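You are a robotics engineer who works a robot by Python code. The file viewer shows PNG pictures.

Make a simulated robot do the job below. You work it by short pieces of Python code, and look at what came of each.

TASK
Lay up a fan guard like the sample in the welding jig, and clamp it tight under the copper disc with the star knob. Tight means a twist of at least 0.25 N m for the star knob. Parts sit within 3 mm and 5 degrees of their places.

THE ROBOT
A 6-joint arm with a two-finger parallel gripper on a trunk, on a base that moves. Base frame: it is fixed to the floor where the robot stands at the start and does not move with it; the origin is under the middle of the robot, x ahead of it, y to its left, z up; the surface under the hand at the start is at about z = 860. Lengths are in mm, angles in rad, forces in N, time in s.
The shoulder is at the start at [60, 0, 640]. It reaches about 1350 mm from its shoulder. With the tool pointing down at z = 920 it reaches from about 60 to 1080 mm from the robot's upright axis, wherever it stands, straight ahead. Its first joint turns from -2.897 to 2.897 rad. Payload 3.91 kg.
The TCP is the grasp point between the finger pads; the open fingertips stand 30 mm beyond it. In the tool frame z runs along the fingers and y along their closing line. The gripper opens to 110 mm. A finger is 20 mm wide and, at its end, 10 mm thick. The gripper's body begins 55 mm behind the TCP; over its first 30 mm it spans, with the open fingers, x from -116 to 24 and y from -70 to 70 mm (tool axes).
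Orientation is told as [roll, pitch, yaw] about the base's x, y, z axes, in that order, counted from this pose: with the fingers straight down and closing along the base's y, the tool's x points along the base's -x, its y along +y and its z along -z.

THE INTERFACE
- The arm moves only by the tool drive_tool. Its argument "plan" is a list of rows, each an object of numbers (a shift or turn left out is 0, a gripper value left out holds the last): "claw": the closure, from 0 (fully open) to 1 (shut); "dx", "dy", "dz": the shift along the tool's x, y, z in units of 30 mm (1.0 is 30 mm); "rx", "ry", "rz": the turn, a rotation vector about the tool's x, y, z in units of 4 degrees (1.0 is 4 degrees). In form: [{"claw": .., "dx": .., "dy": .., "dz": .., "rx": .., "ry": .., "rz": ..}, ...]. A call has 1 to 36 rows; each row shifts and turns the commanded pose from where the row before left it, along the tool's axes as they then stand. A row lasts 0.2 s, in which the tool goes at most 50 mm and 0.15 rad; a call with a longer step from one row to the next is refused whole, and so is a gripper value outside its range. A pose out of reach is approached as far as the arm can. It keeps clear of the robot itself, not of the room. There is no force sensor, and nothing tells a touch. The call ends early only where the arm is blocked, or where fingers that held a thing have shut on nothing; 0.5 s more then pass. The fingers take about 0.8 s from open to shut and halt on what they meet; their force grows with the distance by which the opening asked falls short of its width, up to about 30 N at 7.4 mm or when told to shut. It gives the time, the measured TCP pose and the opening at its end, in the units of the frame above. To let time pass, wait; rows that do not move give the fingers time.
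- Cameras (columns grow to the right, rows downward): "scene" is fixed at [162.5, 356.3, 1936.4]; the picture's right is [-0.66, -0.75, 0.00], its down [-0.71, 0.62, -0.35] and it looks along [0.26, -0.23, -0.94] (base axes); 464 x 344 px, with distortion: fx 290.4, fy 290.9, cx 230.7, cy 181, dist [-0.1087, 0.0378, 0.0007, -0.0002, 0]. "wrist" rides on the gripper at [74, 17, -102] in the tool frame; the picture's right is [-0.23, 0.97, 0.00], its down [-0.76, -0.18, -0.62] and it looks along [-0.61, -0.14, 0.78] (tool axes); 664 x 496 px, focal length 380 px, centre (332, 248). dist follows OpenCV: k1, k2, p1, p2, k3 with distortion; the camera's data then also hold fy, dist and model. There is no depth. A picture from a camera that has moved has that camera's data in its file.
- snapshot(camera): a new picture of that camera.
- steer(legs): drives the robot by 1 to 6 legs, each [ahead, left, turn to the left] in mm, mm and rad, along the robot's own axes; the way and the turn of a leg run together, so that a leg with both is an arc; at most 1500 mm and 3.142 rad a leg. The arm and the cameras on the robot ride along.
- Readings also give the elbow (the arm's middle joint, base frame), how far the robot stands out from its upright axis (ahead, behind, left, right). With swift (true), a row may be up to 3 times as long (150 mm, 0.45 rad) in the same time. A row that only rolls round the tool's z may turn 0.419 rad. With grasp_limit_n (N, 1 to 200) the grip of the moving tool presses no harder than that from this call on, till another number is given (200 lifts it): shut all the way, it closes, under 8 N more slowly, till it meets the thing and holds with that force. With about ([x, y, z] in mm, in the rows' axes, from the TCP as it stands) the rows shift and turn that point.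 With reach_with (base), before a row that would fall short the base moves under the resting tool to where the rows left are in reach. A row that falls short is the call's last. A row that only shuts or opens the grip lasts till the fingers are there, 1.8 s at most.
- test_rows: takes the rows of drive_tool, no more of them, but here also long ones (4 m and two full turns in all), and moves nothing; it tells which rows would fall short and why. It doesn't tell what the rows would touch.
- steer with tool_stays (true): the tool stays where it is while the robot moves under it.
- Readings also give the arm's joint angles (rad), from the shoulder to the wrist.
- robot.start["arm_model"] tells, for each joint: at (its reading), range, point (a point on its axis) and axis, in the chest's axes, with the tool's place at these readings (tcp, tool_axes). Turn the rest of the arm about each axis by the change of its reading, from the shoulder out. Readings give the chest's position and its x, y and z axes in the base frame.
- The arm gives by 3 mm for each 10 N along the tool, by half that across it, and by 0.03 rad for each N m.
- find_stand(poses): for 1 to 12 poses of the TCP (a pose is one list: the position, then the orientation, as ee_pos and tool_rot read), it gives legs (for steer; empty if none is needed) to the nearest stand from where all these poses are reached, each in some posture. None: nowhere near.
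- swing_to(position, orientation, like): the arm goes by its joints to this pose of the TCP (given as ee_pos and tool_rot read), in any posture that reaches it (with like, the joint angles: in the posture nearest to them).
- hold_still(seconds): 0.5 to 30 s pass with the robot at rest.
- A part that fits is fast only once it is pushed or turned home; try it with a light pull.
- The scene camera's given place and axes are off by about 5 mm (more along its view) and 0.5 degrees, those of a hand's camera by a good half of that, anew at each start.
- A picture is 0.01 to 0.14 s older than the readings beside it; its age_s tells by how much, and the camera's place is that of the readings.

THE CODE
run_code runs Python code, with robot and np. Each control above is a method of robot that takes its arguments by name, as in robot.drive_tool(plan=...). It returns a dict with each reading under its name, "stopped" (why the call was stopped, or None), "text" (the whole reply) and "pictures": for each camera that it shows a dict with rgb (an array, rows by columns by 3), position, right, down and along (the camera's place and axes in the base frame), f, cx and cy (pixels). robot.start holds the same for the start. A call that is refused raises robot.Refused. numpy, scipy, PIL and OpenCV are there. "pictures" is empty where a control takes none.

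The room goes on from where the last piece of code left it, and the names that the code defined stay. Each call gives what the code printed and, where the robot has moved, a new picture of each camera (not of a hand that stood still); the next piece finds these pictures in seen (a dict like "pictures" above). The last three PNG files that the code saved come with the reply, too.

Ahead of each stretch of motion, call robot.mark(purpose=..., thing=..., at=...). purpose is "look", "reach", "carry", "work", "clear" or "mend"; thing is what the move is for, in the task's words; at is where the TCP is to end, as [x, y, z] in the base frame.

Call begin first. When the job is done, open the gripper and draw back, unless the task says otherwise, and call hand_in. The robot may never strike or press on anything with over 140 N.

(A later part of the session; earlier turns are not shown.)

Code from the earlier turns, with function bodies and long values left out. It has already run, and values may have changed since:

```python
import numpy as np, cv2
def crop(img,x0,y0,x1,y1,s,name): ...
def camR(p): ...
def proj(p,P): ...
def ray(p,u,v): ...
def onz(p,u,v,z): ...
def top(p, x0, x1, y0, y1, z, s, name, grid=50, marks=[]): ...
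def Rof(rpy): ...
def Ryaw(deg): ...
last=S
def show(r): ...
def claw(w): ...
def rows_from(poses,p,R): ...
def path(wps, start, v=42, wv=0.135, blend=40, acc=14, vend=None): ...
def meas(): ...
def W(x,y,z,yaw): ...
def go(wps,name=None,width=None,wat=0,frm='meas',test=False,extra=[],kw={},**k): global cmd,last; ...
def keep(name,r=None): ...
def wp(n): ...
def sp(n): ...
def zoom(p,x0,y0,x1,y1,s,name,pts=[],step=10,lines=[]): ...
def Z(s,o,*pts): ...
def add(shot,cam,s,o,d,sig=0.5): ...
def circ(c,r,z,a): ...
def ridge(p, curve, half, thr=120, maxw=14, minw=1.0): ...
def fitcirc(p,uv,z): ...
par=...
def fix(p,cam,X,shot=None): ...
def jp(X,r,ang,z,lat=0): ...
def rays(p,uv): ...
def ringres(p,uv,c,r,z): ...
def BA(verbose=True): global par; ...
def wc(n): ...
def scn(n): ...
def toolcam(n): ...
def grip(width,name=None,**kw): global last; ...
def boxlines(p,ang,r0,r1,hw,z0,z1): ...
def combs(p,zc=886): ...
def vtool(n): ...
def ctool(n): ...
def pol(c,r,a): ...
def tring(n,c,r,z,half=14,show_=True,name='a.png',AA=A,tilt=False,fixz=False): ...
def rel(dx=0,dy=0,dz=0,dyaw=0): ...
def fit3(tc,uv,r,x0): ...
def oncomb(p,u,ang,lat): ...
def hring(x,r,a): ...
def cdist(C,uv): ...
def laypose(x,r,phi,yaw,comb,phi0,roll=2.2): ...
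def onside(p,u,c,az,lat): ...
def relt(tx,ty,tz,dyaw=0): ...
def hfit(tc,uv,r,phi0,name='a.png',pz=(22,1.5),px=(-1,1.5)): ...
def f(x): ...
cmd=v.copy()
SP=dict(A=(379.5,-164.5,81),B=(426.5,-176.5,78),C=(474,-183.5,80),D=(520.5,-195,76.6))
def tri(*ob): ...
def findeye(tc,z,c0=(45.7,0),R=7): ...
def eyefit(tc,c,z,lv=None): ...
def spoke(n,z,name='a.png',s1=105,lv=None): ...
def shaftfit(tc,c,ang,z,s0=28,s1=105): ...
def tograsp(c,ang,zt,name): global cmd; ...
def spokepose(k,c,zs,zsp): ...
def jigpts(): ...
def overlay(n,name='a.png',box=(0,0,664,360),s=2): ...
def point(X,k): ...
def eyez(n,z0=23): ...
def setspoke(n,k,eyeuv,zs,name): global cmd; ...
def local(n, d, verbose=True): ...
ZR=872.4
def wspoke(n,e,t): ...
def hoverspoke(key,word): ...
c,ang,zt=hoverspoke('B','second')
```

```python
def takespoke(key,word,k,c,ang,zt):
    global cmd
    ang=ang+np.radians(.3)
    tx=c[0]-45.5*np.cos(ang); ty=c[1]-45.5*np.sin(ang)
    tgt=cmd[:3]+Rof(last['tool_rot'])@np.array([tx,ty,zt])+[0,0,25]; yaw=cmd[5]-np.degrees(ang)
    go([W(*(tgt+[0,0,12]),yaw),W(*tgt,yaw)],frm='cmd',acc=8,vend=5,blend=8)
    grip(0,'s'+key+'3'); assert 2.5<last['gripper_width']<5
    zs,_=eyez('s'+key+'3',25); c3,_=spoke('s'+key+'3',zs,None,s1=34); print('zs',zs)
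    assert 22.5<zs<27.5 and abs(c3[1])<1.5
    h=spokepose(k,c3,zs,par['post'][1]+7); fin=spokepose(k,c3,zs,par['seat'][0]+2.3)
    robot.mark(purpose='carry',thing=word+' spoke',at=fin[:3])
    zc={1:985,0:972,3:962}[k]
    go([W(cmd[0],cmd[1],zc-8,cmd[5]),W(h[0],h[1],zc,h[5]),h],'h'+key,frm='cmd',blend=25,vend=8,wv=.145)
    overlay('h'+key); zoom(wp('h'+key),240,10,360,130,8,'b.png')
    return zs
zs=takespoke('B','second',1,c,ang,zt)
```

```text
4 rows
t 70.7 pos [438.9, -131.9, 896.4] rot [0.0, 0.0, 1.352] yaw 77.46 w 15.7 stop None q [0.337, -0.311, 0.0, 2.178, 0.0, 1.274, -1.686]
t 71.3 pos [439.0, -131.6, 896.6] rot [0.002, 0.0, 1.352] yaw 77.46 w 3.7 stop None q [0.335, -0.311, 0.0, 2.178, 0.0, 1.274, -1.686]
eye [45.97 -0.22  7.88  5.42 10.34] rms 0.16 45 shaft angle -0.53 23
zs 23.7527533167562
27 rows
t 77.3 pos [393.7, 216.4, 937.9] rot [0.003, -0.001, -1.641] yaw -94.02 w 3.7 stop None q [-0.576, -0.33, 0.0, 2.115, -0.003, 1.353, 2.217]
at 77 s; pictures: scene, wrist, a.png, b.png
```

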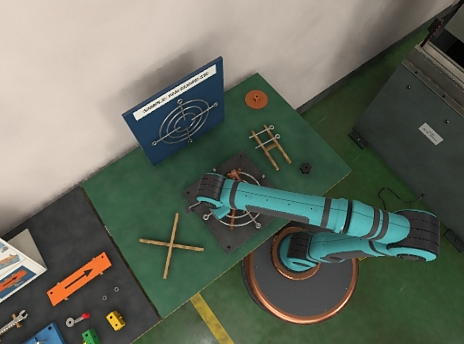

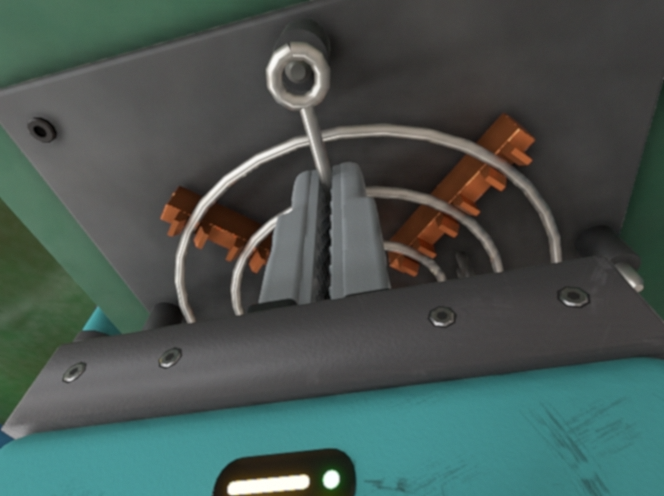

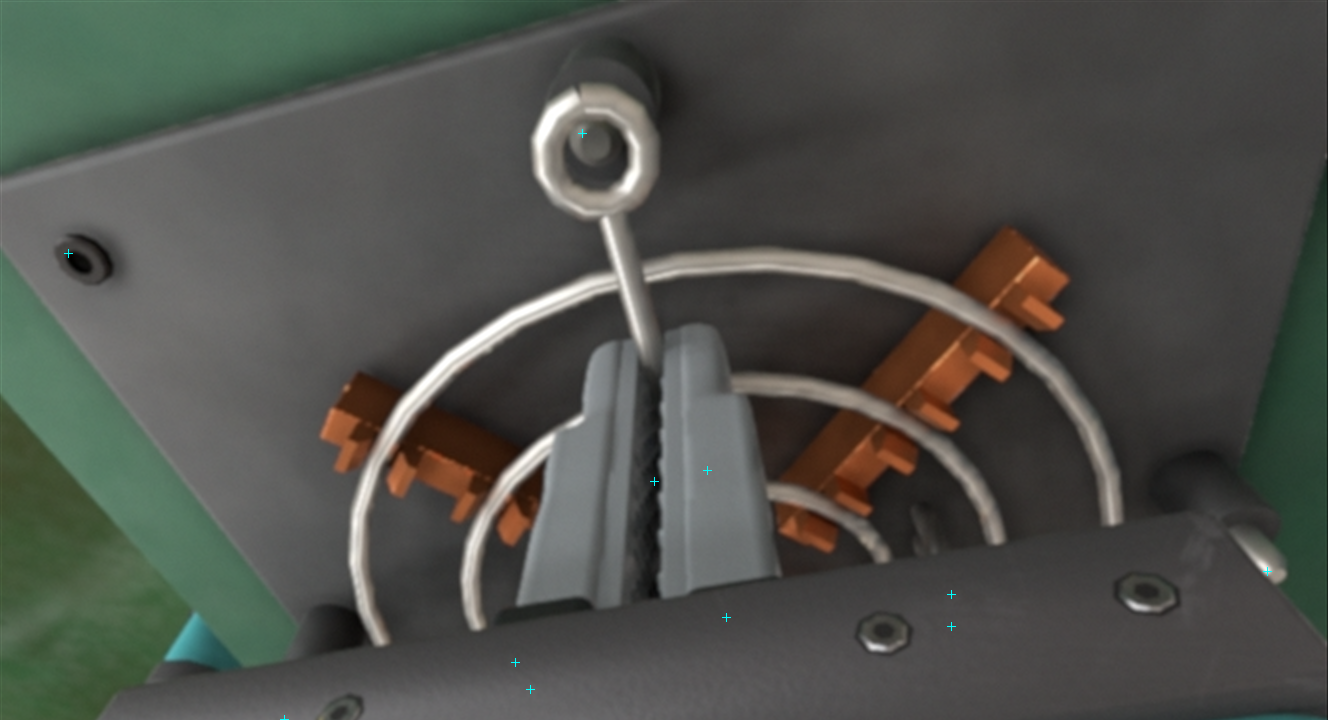

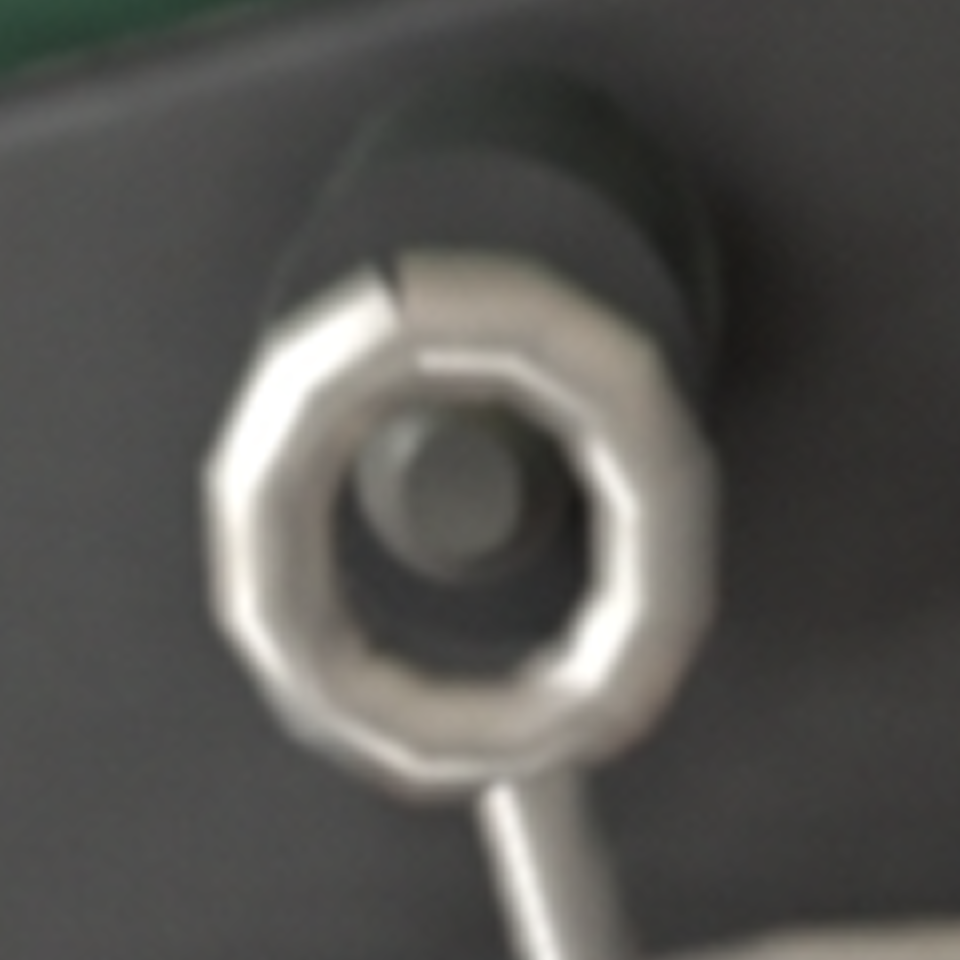

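```python
def eyepix(n):
    z,c=eyez(n,25); tc=toolcam(n); return proj(tc,[c[0],c[1],25]),z
local('hB',{('post',1):Z(8,(240,10),(461,487))[0],('screw',1):(40,130.5),('comb',45,1,1):(519.5,127),('comb',45,-1,1):(535,140),('comb',135,-1,1):(165.5,205.5),('comb',135,1,1):(159.5,217.5)})
BA(False); print({k:par[k].round(4) for k in('wt','wr','jig','post','seat','stud','collar','rz','fg')})
e,zs=eyepix('sB3'); print(e,zs)
r=setspoke('hB',1,e,zs,'hB2')
overlay('hB2');zoom(wp('hB2'),240,10,360,130,8,'b.png')
```

```text
hB [393.97 215.17 937.19   0.31  -0.03 -94.  ] res [-0.7  0.4 -0.4 -0.8  0.   0.3  1.  -0.7  0.6 -2.4  0.7  1.  -1.6  1.7  0.1 -0.8 -0.2 -0. ]
{'wt': array([ 2.2662,  1.0894, -4.0286]), 'wr': array([-0.0033,  0.0105, -0.0002]), 'jig': array([387.2217, 127.0301,  -4.1249]), 'post': array([134.6203, 907.9745]), 'seat': array([892.6511]), 'stud': array([942.5085]), 'collar': array([895.3302]), 'rz': array([876.3702]), 'fg': array([-0.158 ,  0.77  ,  0.4975])}
[298.47604473  77.66612891] 23.2736841319702
from [394.43 214.32 937.3    0.28  -0.06 -94.01] to [393.87 215.07 918.22   0.     0.   -94.12]
5 rows
t 78.4 pos [393.5, 216.9, 920.0] rot [-0.006, 0.006, -1.64] yaw -93.97 w 3.7 stop None q [-0.574, -0.325, 0.0, 2.145, 0.007, 1.319, 2.213]
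at 78 s; pictures: scene, wrist, a.png, b.png
```

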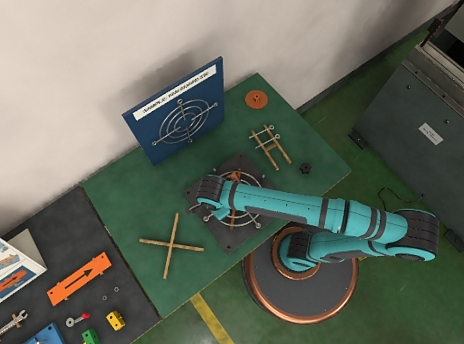

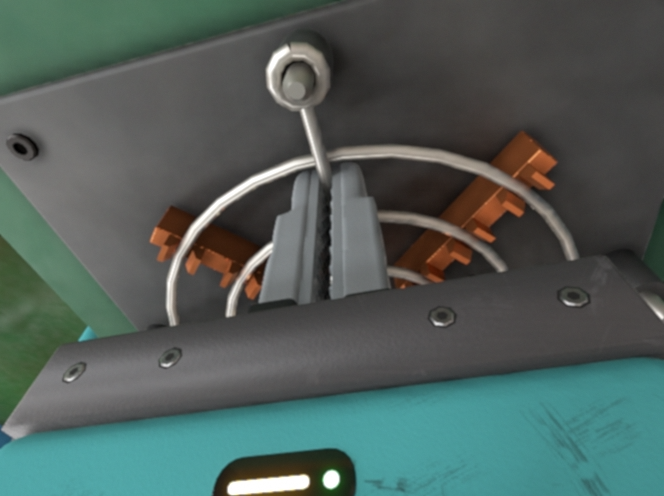

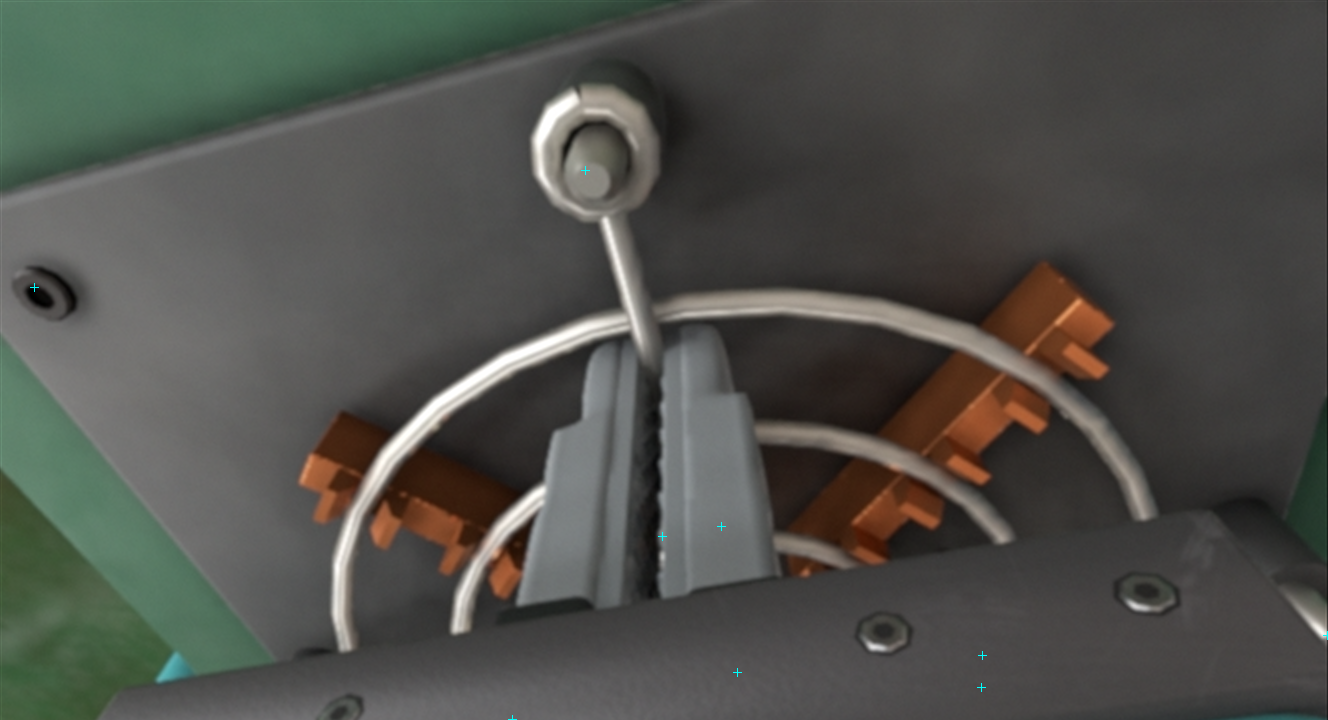

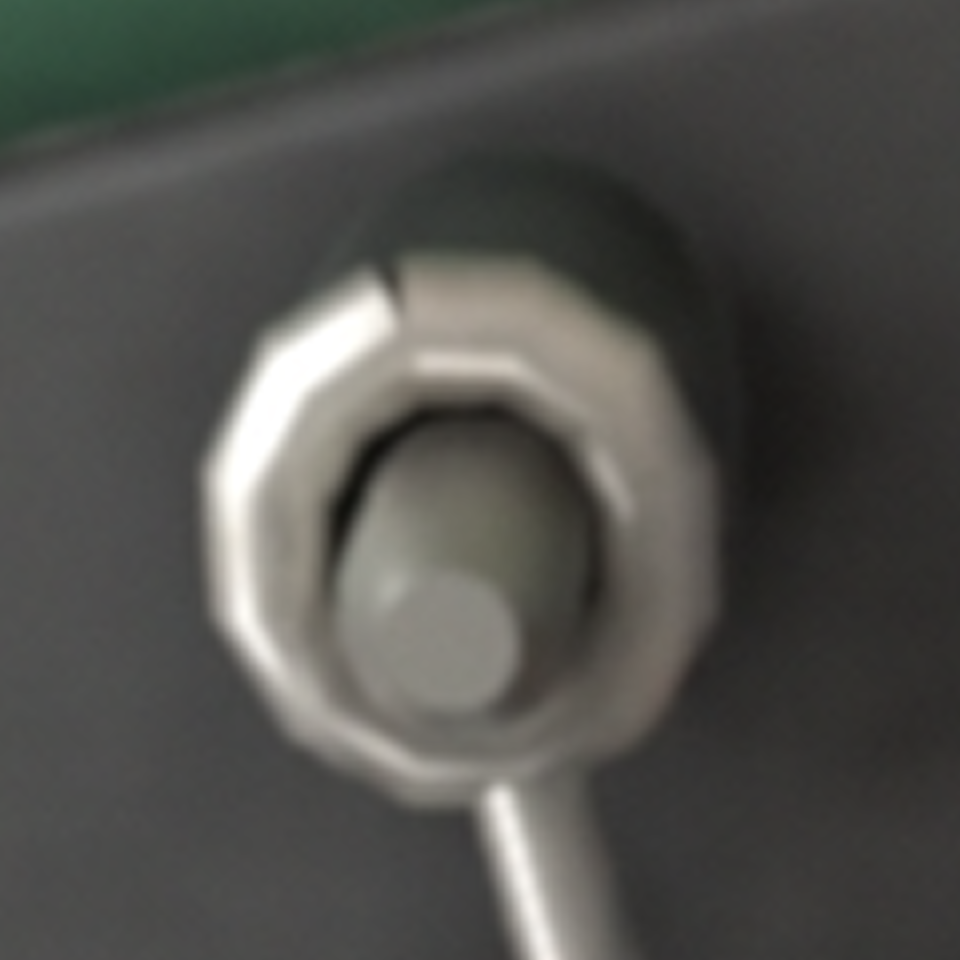

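```python
robot.mark(purpose='clear',thing='second spoke',at=[394,215,985])
grip(15,'hB3')
zoom(wp('hB3'),140,0,560,330,2.5,'c.png')
ZR=872.4; EYE_R=7.9
SP['C']=wspoke('sB',(193.5,98.5),(255,225)); SP['D']=wspoke('sB',(88,123.5),(201,302)); print(SP)
def hoverspoke(key,word):
    g=pol(SP[key],46,SP[key][2]); yaw=SP[key][2]
    robot.mark(purpose='reach',thing=word+' spoke',at=[*g,ZR+25])
    r=go([W(cmd[0],cmd[1],988,cmd[5]),W(*g,972,yaw),W(*g,925,yaw)],'s'+key,frm='cmd',blend=25,vend=9,wv=.145)
    z,c=eyez('s'+key,52); zt=(z+vtool('s'+key)[2]+meas()[2]-2*ZR)/3; print('z',z,vtool('s'+key)[2]-ZR)
    c,ang=spoke('s'+key,zt,'b.png'); return c,ang,zt
c,ang,zt=hoverspoke('C','third')
zoom(sp('sC'),180,140,290,250,8,'a.png')
```

```text
t 79.0 pos [392.8, 216.7, 919.3] rot [0.003, 0.001, -1.64] yaw -93.97 w 14.7 stop None q [-0.581, -0.326, 0.0, 2.149, -0.002, 1.316, 2.222]
{'A': (379.5, -164.5, 81), 'B': (np.float64(427.61887623964464), np.float64(-176.5467029360405), np.float64(77.2721337789639)), 'C': (np.float64(475.1475840896593), np.float64(-184.81618433447167), np.float64(79.21595703095198)), 'D': (np.float64(522.2352234058524), np.float64(-196.30581329955794), np.float64(76.70532704372444))}
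27 rows
t 84.8 pos [483.4, -138.5, 926.5] rot [0.002, -0.002, 1.379] yaw 79.01 w 14.7 stop None q [0.318, -0.243, 0.0, 2.07, 0.0, 1.316, -1.696]
z 54.645915707699444 53.607867674213026
eye [46.47 -0.91  7.88  5.61 10.14] rms 0.26 45 shaft angle -1.09 18
at 85 s; pictures: scene, wrist, c.png, b.png, a.png
```

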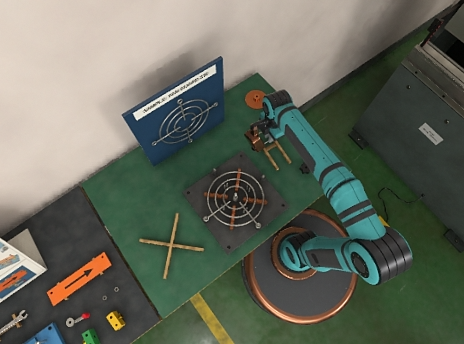

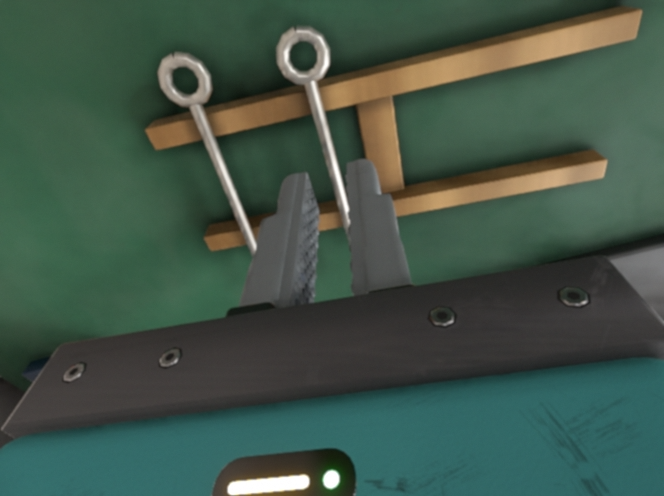

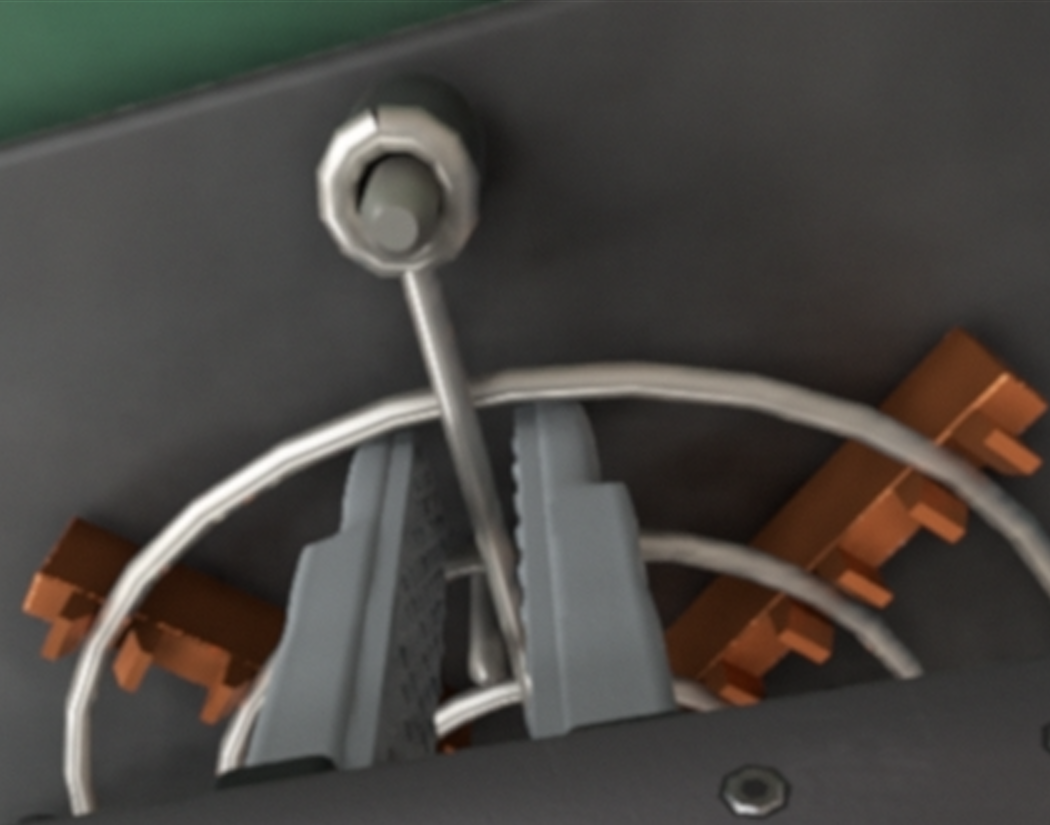

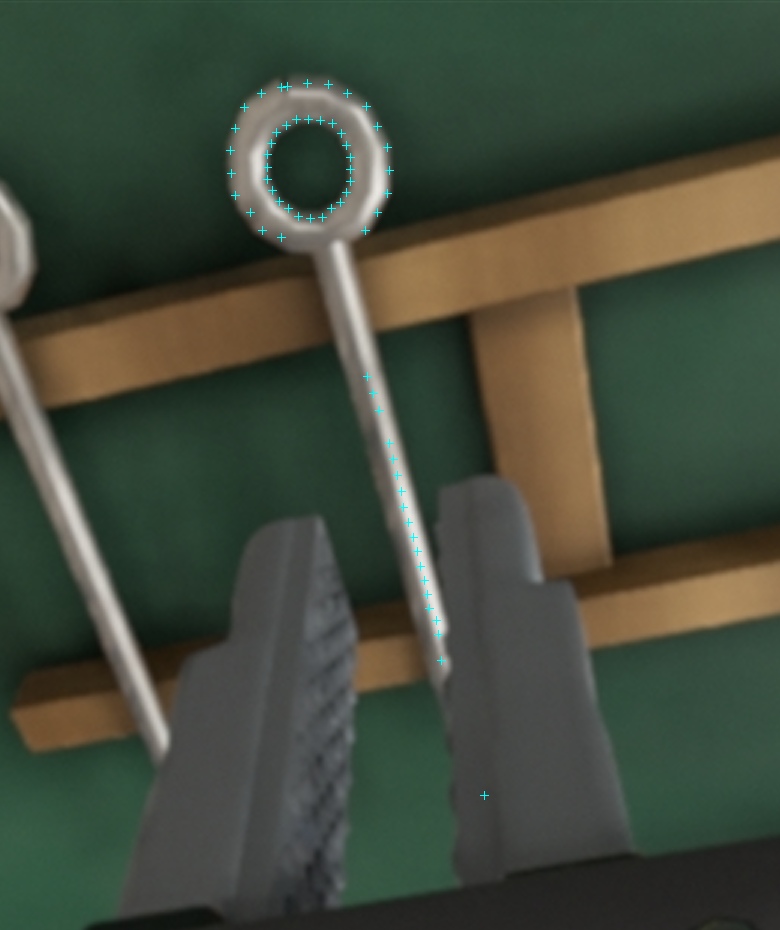

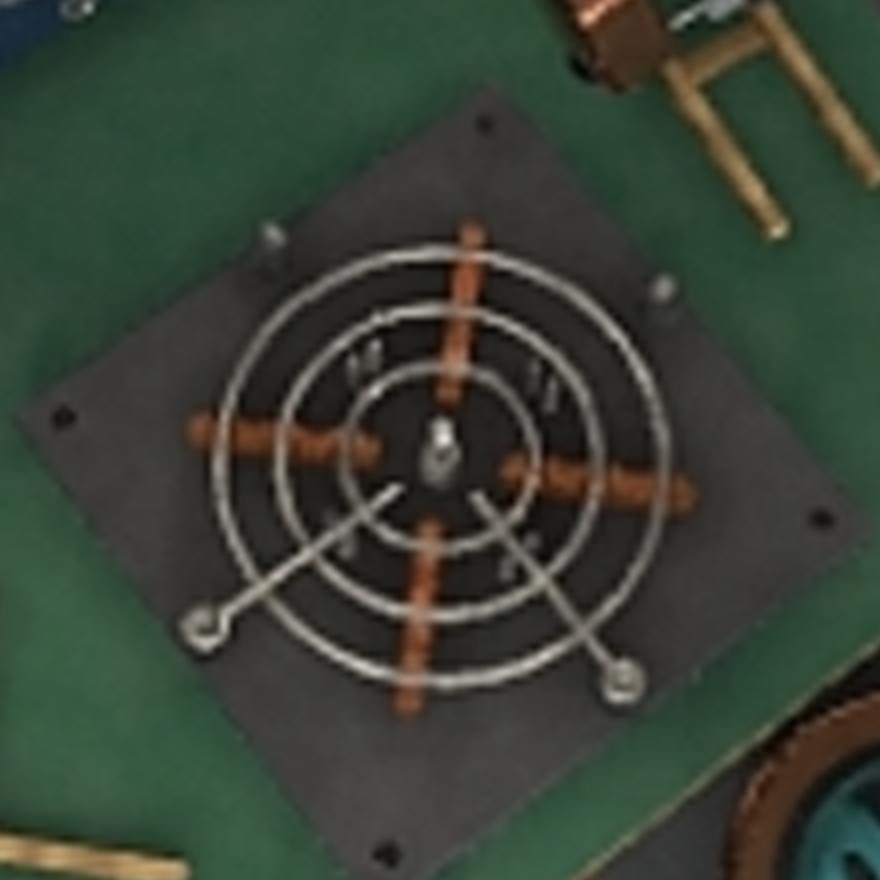

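```python
def takespoke(key,word,k,c,ang,zt):
    global cmd
    tx=c[0]-46.3*np.cos(ang); ty=c[1]-46.3*np.sin(ang)
    tgt=cmd[:3]+Rof(last['tool_rot'])@np.array([tx,ty,zt])+[0,0,24.7]; yaw=cmd[5]-np.degrees(ang)
    r=go([W(*(tgt+[0,0,12]),yaw),W(*tgt,yaw)],frm='cmd',acc=8,vend=5,blend=8)
    grip(0,'s'+key+'3'); assert 2.5<last['gripper_width']<5
    ze,_=eyez('s'+key+'3',25); zp=(r['ee_pos'][2]+last['ee_pos'][2]+vtool('s'+key+'3')[2])/3-871.8; zs=(ze+2*zp)/3
    c3,_=spoke('s'+key+'3',zs,None,s1=34); print('zs',ze,zp)
    assert 22.5<zs<27.5 and abs(c3[1])<1.5
    h=spokepose(k,c3,zs,par['post'][1]+7); fin=spokepose(k,c3,zs,par['seat'][0]+2.3)
    robot.mark(purpose='carry',thing=word+' spoke',at=fin[:3])
    zc={1:985,0:975,3:965}[k]
    go([W(cmd[0],cmd[1],zc-8,cmd[5]),W(h[0],h[1],zc,h[5]),h],'h'+key,frm='cmd',blend=25,vend=8,wv=.145)
    overlay('h'+key); zoom(wp('h'+key),240,10,360,130,8,'b.png')
    return zs
zs=takespoke('C','third',0,c,np.radians(-.3),zt)
```

```text
5 rows
t 86.0 pos [483.9, -137.6, 896.0] rot [0.002, -0.001, 1.388] yaw 79.53 w 14.7 stop None q [0.318, -0.23, 0.0, 2.114, 0.0, 1.26, -1.705]
t 86.6 pos [484.0, -137.2, 895.9] rot [0.003, -0.002, 1.388] yaw 79.53 w 3.7 stop None q [0.318, -0.23, 0.0, 2.114, 0.0, 1.26, -1.705]
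eye [46.42 -0.39  7.91  5.42 10.39] rms 0.19 45 shaft angle -0.83 30
zs 24.26701628693253 24.474143100763513
18 rows
t 90.8 pos [474.6, 123.0, 941.3] rot [0.002, -0.003, 3.064] yaw 175.55 w 3.7 stop None q [-0.286, -0.269, 0.0, 2.063, -0.002, 1.349, -2.779]
at 91 s; pictures: scene, wrist, a.png, b.png
```

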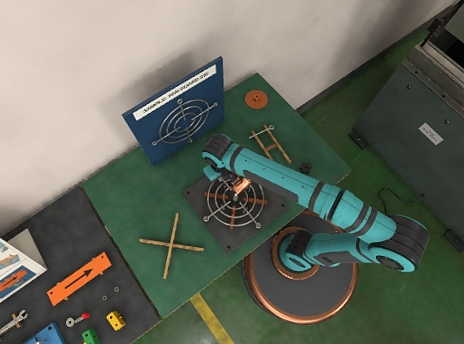

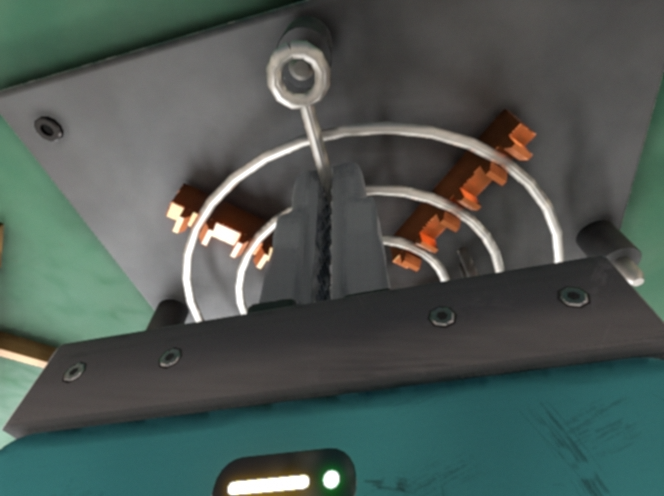

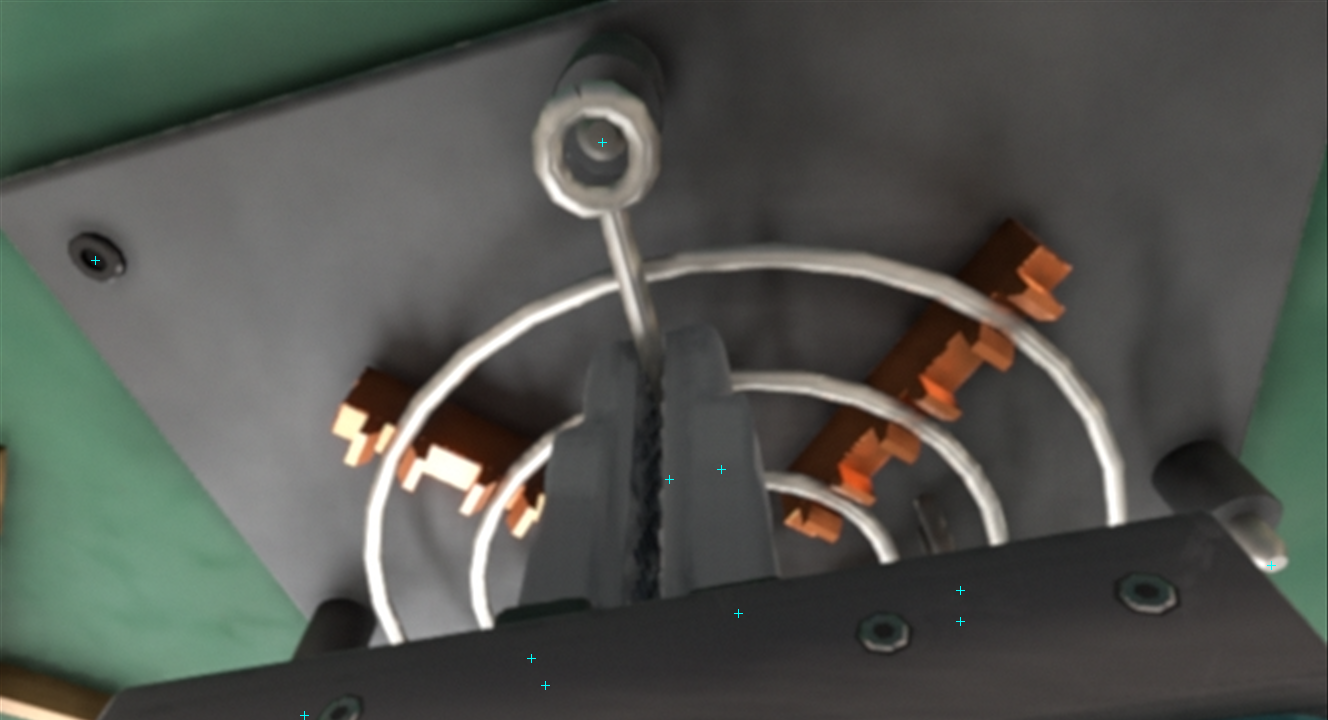

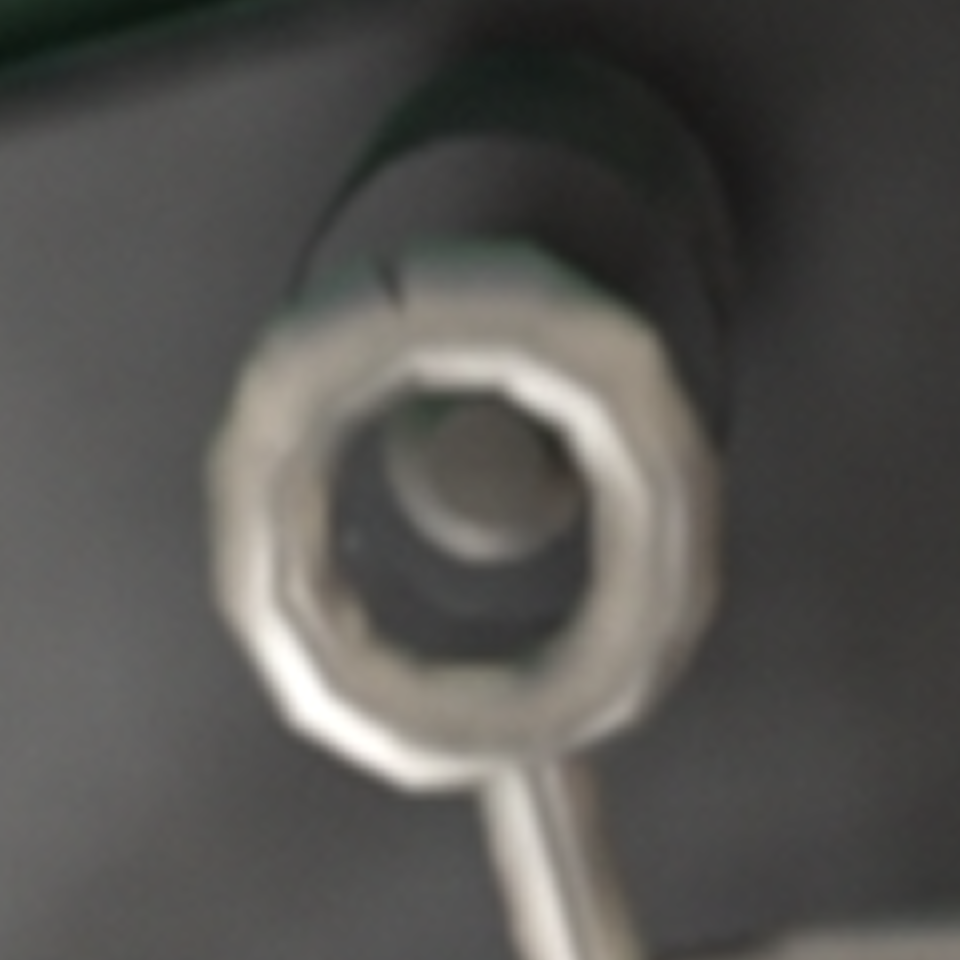

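```python
local('hC',{('post',0):Z(8,(240,10),(487,468))[0],('screw',0):(47.5,128.5),('comb',-45,1,1):(520.5,123),('comb',-45,-1,1):(536.5,134.5),('comb',45,-1,1):(172,201.5),('comb',45,1,1):(166,214),('post',3):(637,282)})
BA(False); print({k:par[k].round(4) for k in('wt','wr','jig','post','seat','stud','collar','rz','fg')})
e,_=eyepix('sC3'); print(e,zs)
r=setspoke('hC',0,e,zs,'hC2')
overlay('hC2');zoom(wp('hC2'),240,10,360,130,8,'b.png')
```

```text
hC [474.84 121.04 940.43   0.14  -0.18 175.61] res [ 0.4  0.1  0.  -0.  -0.1 -0.1  0.2  0.5 -0.7 -1.2 -0.6  1.5 -0.1 -0.4 -0.9 -0.1 -0.1  0.1  0.9  0.3]
{'wt': array([ 2.2893,  1.0864, -3.8876]), 'wr': array([-0.0034,  0.0108, -0.    ]), 'jig': array([387.3265, 127.0952,  -4.1226]), 'post': array([134.693 , 907.8434]), 'seat': array([892.4637]), 'stud': array([942.3546]), 'collar': array([895.1561]), 'rz': array([876.2356]), 'fg': array([-0.1669,  0.7175,  0.4945])}
[298.41730981  76.53350188] 24.405100829486518
from [475.1  121.08 940.43   0.18  -0.2  175.62] to [475.39 120.34 919.17   0.     0.   175.88]
6 rows
t 92.3 pos [473.9, 121.8, 920.4] rot [-0.003, 0.006, 3.071] yaw 175.96 w 3.7 stop None q [-0.286, -0.265, 0.0, 2.1, 0.002, 1.3, -2.787]
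at 92 s; pictures: scene, wrist, a.png, b.png
```

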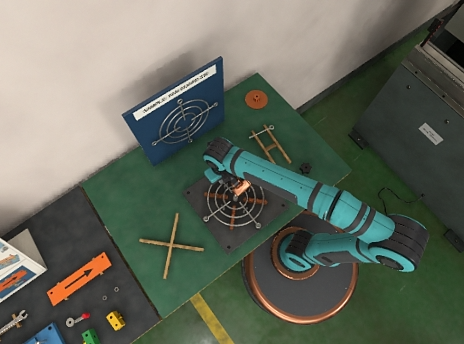

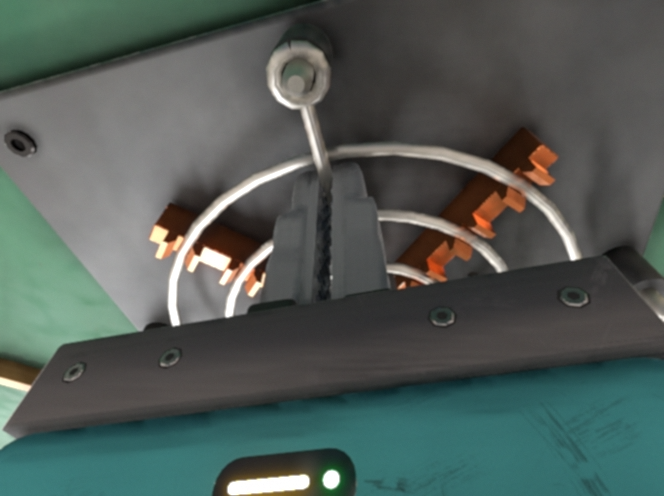

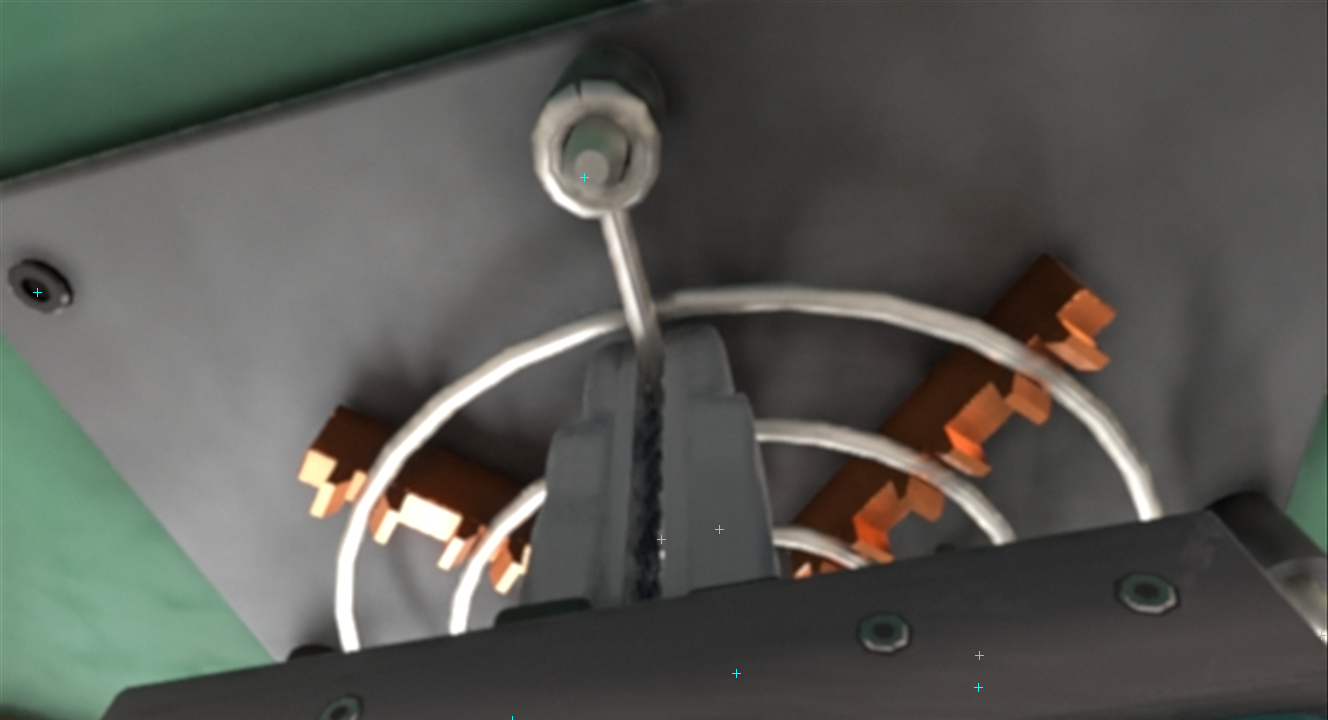

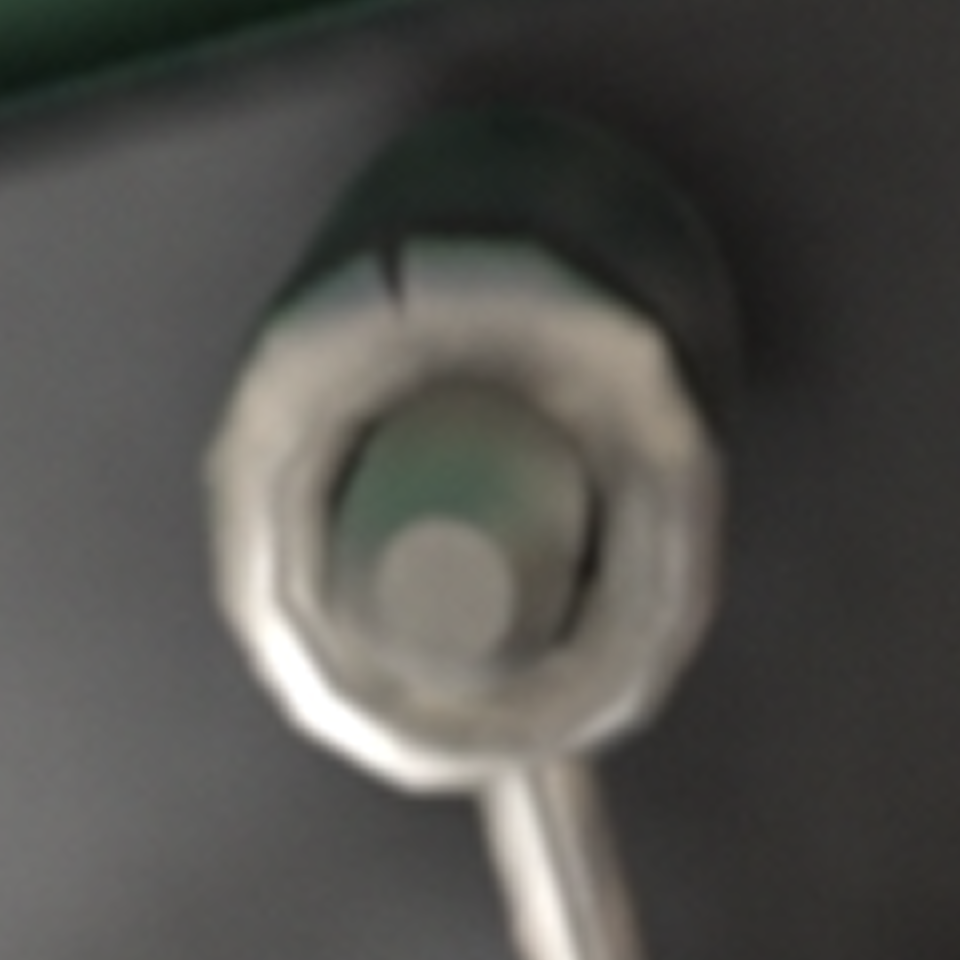

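```python
robot.mark(purpose='clear',thing='third spoke',at=[475,120,975])
grip(15,'hC3')
zoom(wp('hC3'),140,0,560,330,2.5,'c.png')
def hoverspoke(key,word):
    g=pol(SP[key],46,SP[key][2]); yaw=SP[key][2]
    robot.mark(purpose='reach',thing=word+' spoke',at=[*g,ZR+25])
    r=go([W(cmd[0],cmd[1],975,cmd[5]),W(*g,965,yaw),W(*g,925,yaw)],'s'+key,frm='cmd',blend=25,vend=9,wv=.145)
    z,c=eyez('s'+key,52); zt=(z+vtool('s'+key)[2]+meas()[2]-2*ZR)/3; print('z',z,vtool('s'+key)[2]-ZR)
    c,ang=spoke('s'+key,zt,'b.png'); return c,ang,zt
c,ang,zt=hoverspoke('D','fourth')
zoom(sp('sD'),180,140,290,250,8,'a.png')
```

```text
t 93.1 pos [474.7, 121.9, 918.5] rot [-0.002, 0.004, 3.071] yaw 175.96 w 14.4 stop None q [-0.286, -0.265, 0.0, 2.101, 0.0, 1.3, -2.784]
18 rows
t 97.2 pos [533.2, -150.6, 924.7] rot [-0.002, -0.006, 1.34] yaw 76.78 w 14.4 stop None q [0.311, -0.155, 0.0, 1.995, 0.005, 1.299, -1.653]
z 52.69686223085347 52.30058074318629
eye [46.54  0.75  7.89  5.57 10.2 ] rms 0.23 45 shaft angle -0.34 17
at 97 s; pictures: scene, wrist, c.png, b.png, a.png
```

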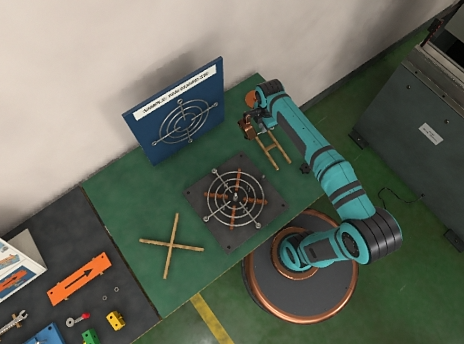

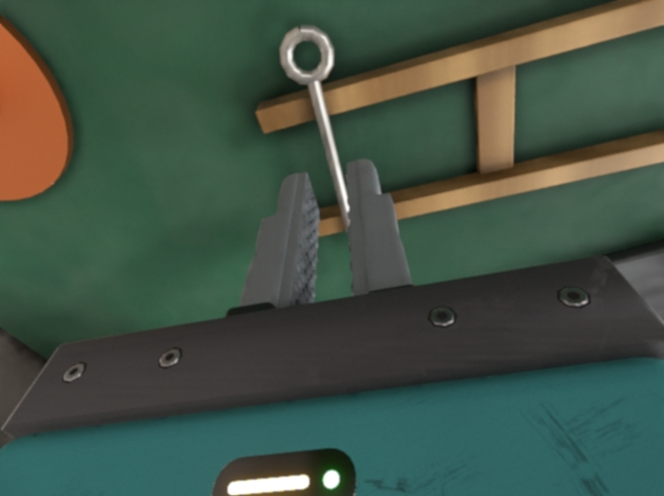

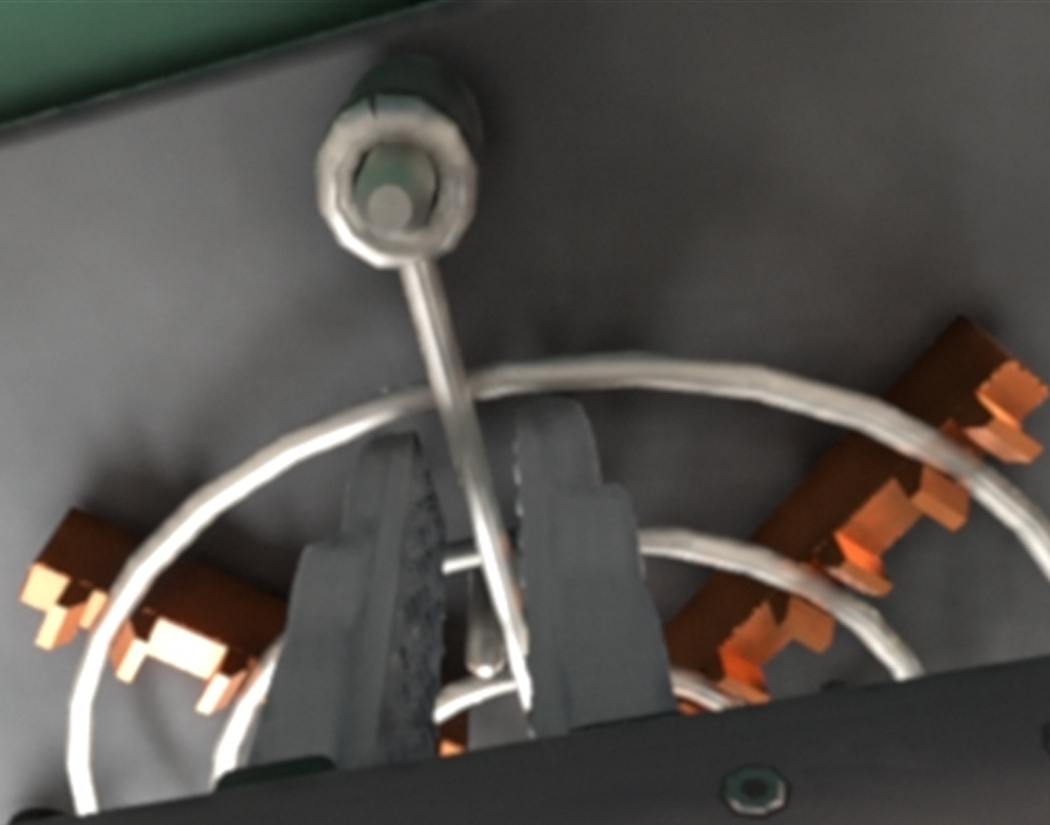

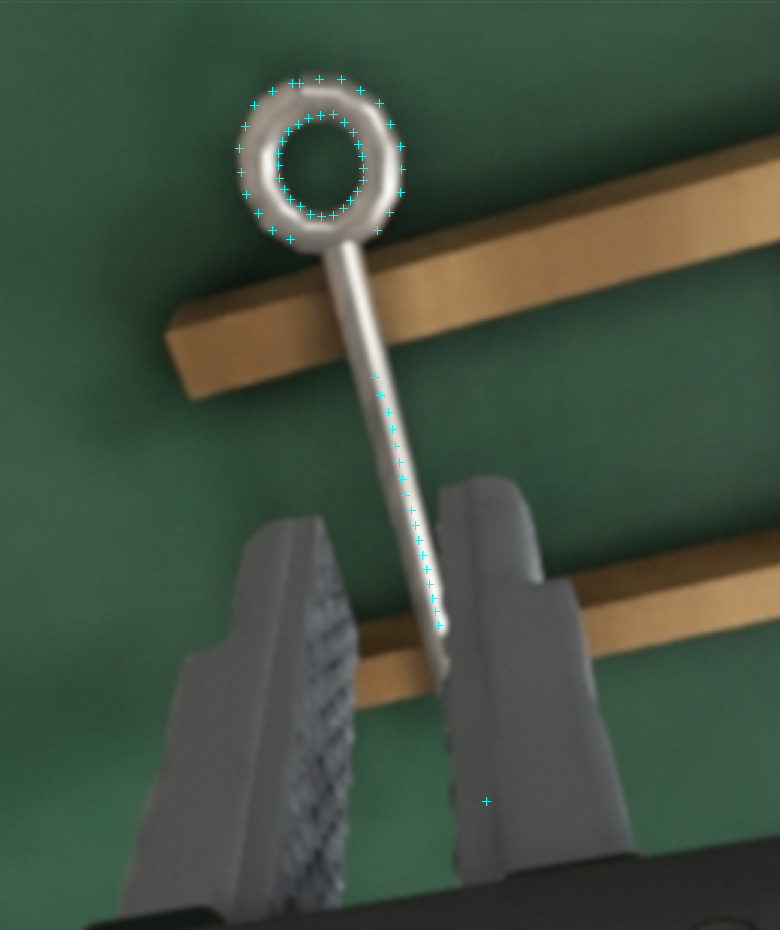

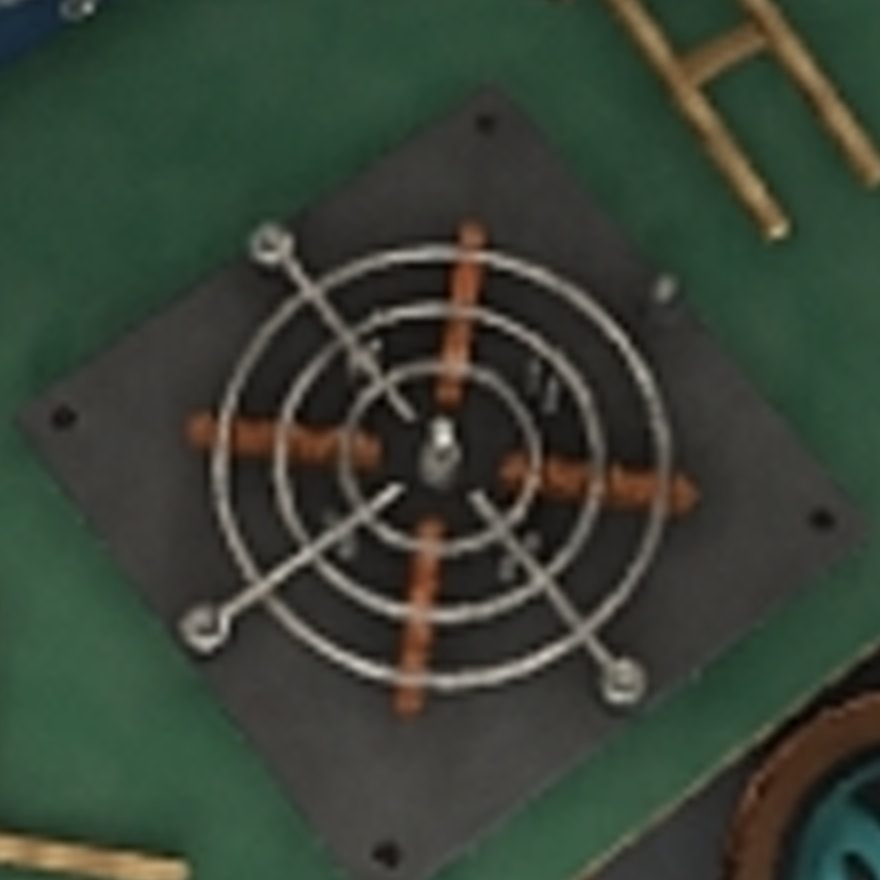

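```python
zs=takespoke('D','fourth',3,c,np.radians(.1),zt)
```

```text
4 rows
t 98.4 pos [532.2, -151.1, 896.3] rot [-0.002, -0.006, 1.34] yaw 76.78 w 14.4 stop None q [0.311, -0.145, 0.0, 2.04, 0.005, 1.244, -1.653]
t 99.0 pos [532.2, -150.9, 896.3] rot [-0.002, -0.006, 1.34] yaw 76.78 w 3.8 stop None q [0.311, -0.145, 0.0, 2.04, 0.005, 1.246, -1.653]
eye [46.46 -0.4   7.95  5.62 10.28] rms 0.22 45 shaft angle -1.63 10
zs 23.292336675919472 24.484992868557697
12 rows
t 101.8 pos [379.8, 39.3, 938.5] rot [0.002, -0.005, 1.501] yaw 86.00 w 3.8 stop None q [-0.12, -0.468, 0.0, 2.206, 0.007, 1.403, -1.382]
at 102 s; pictures: scene, wrist, a.png, b.png
```

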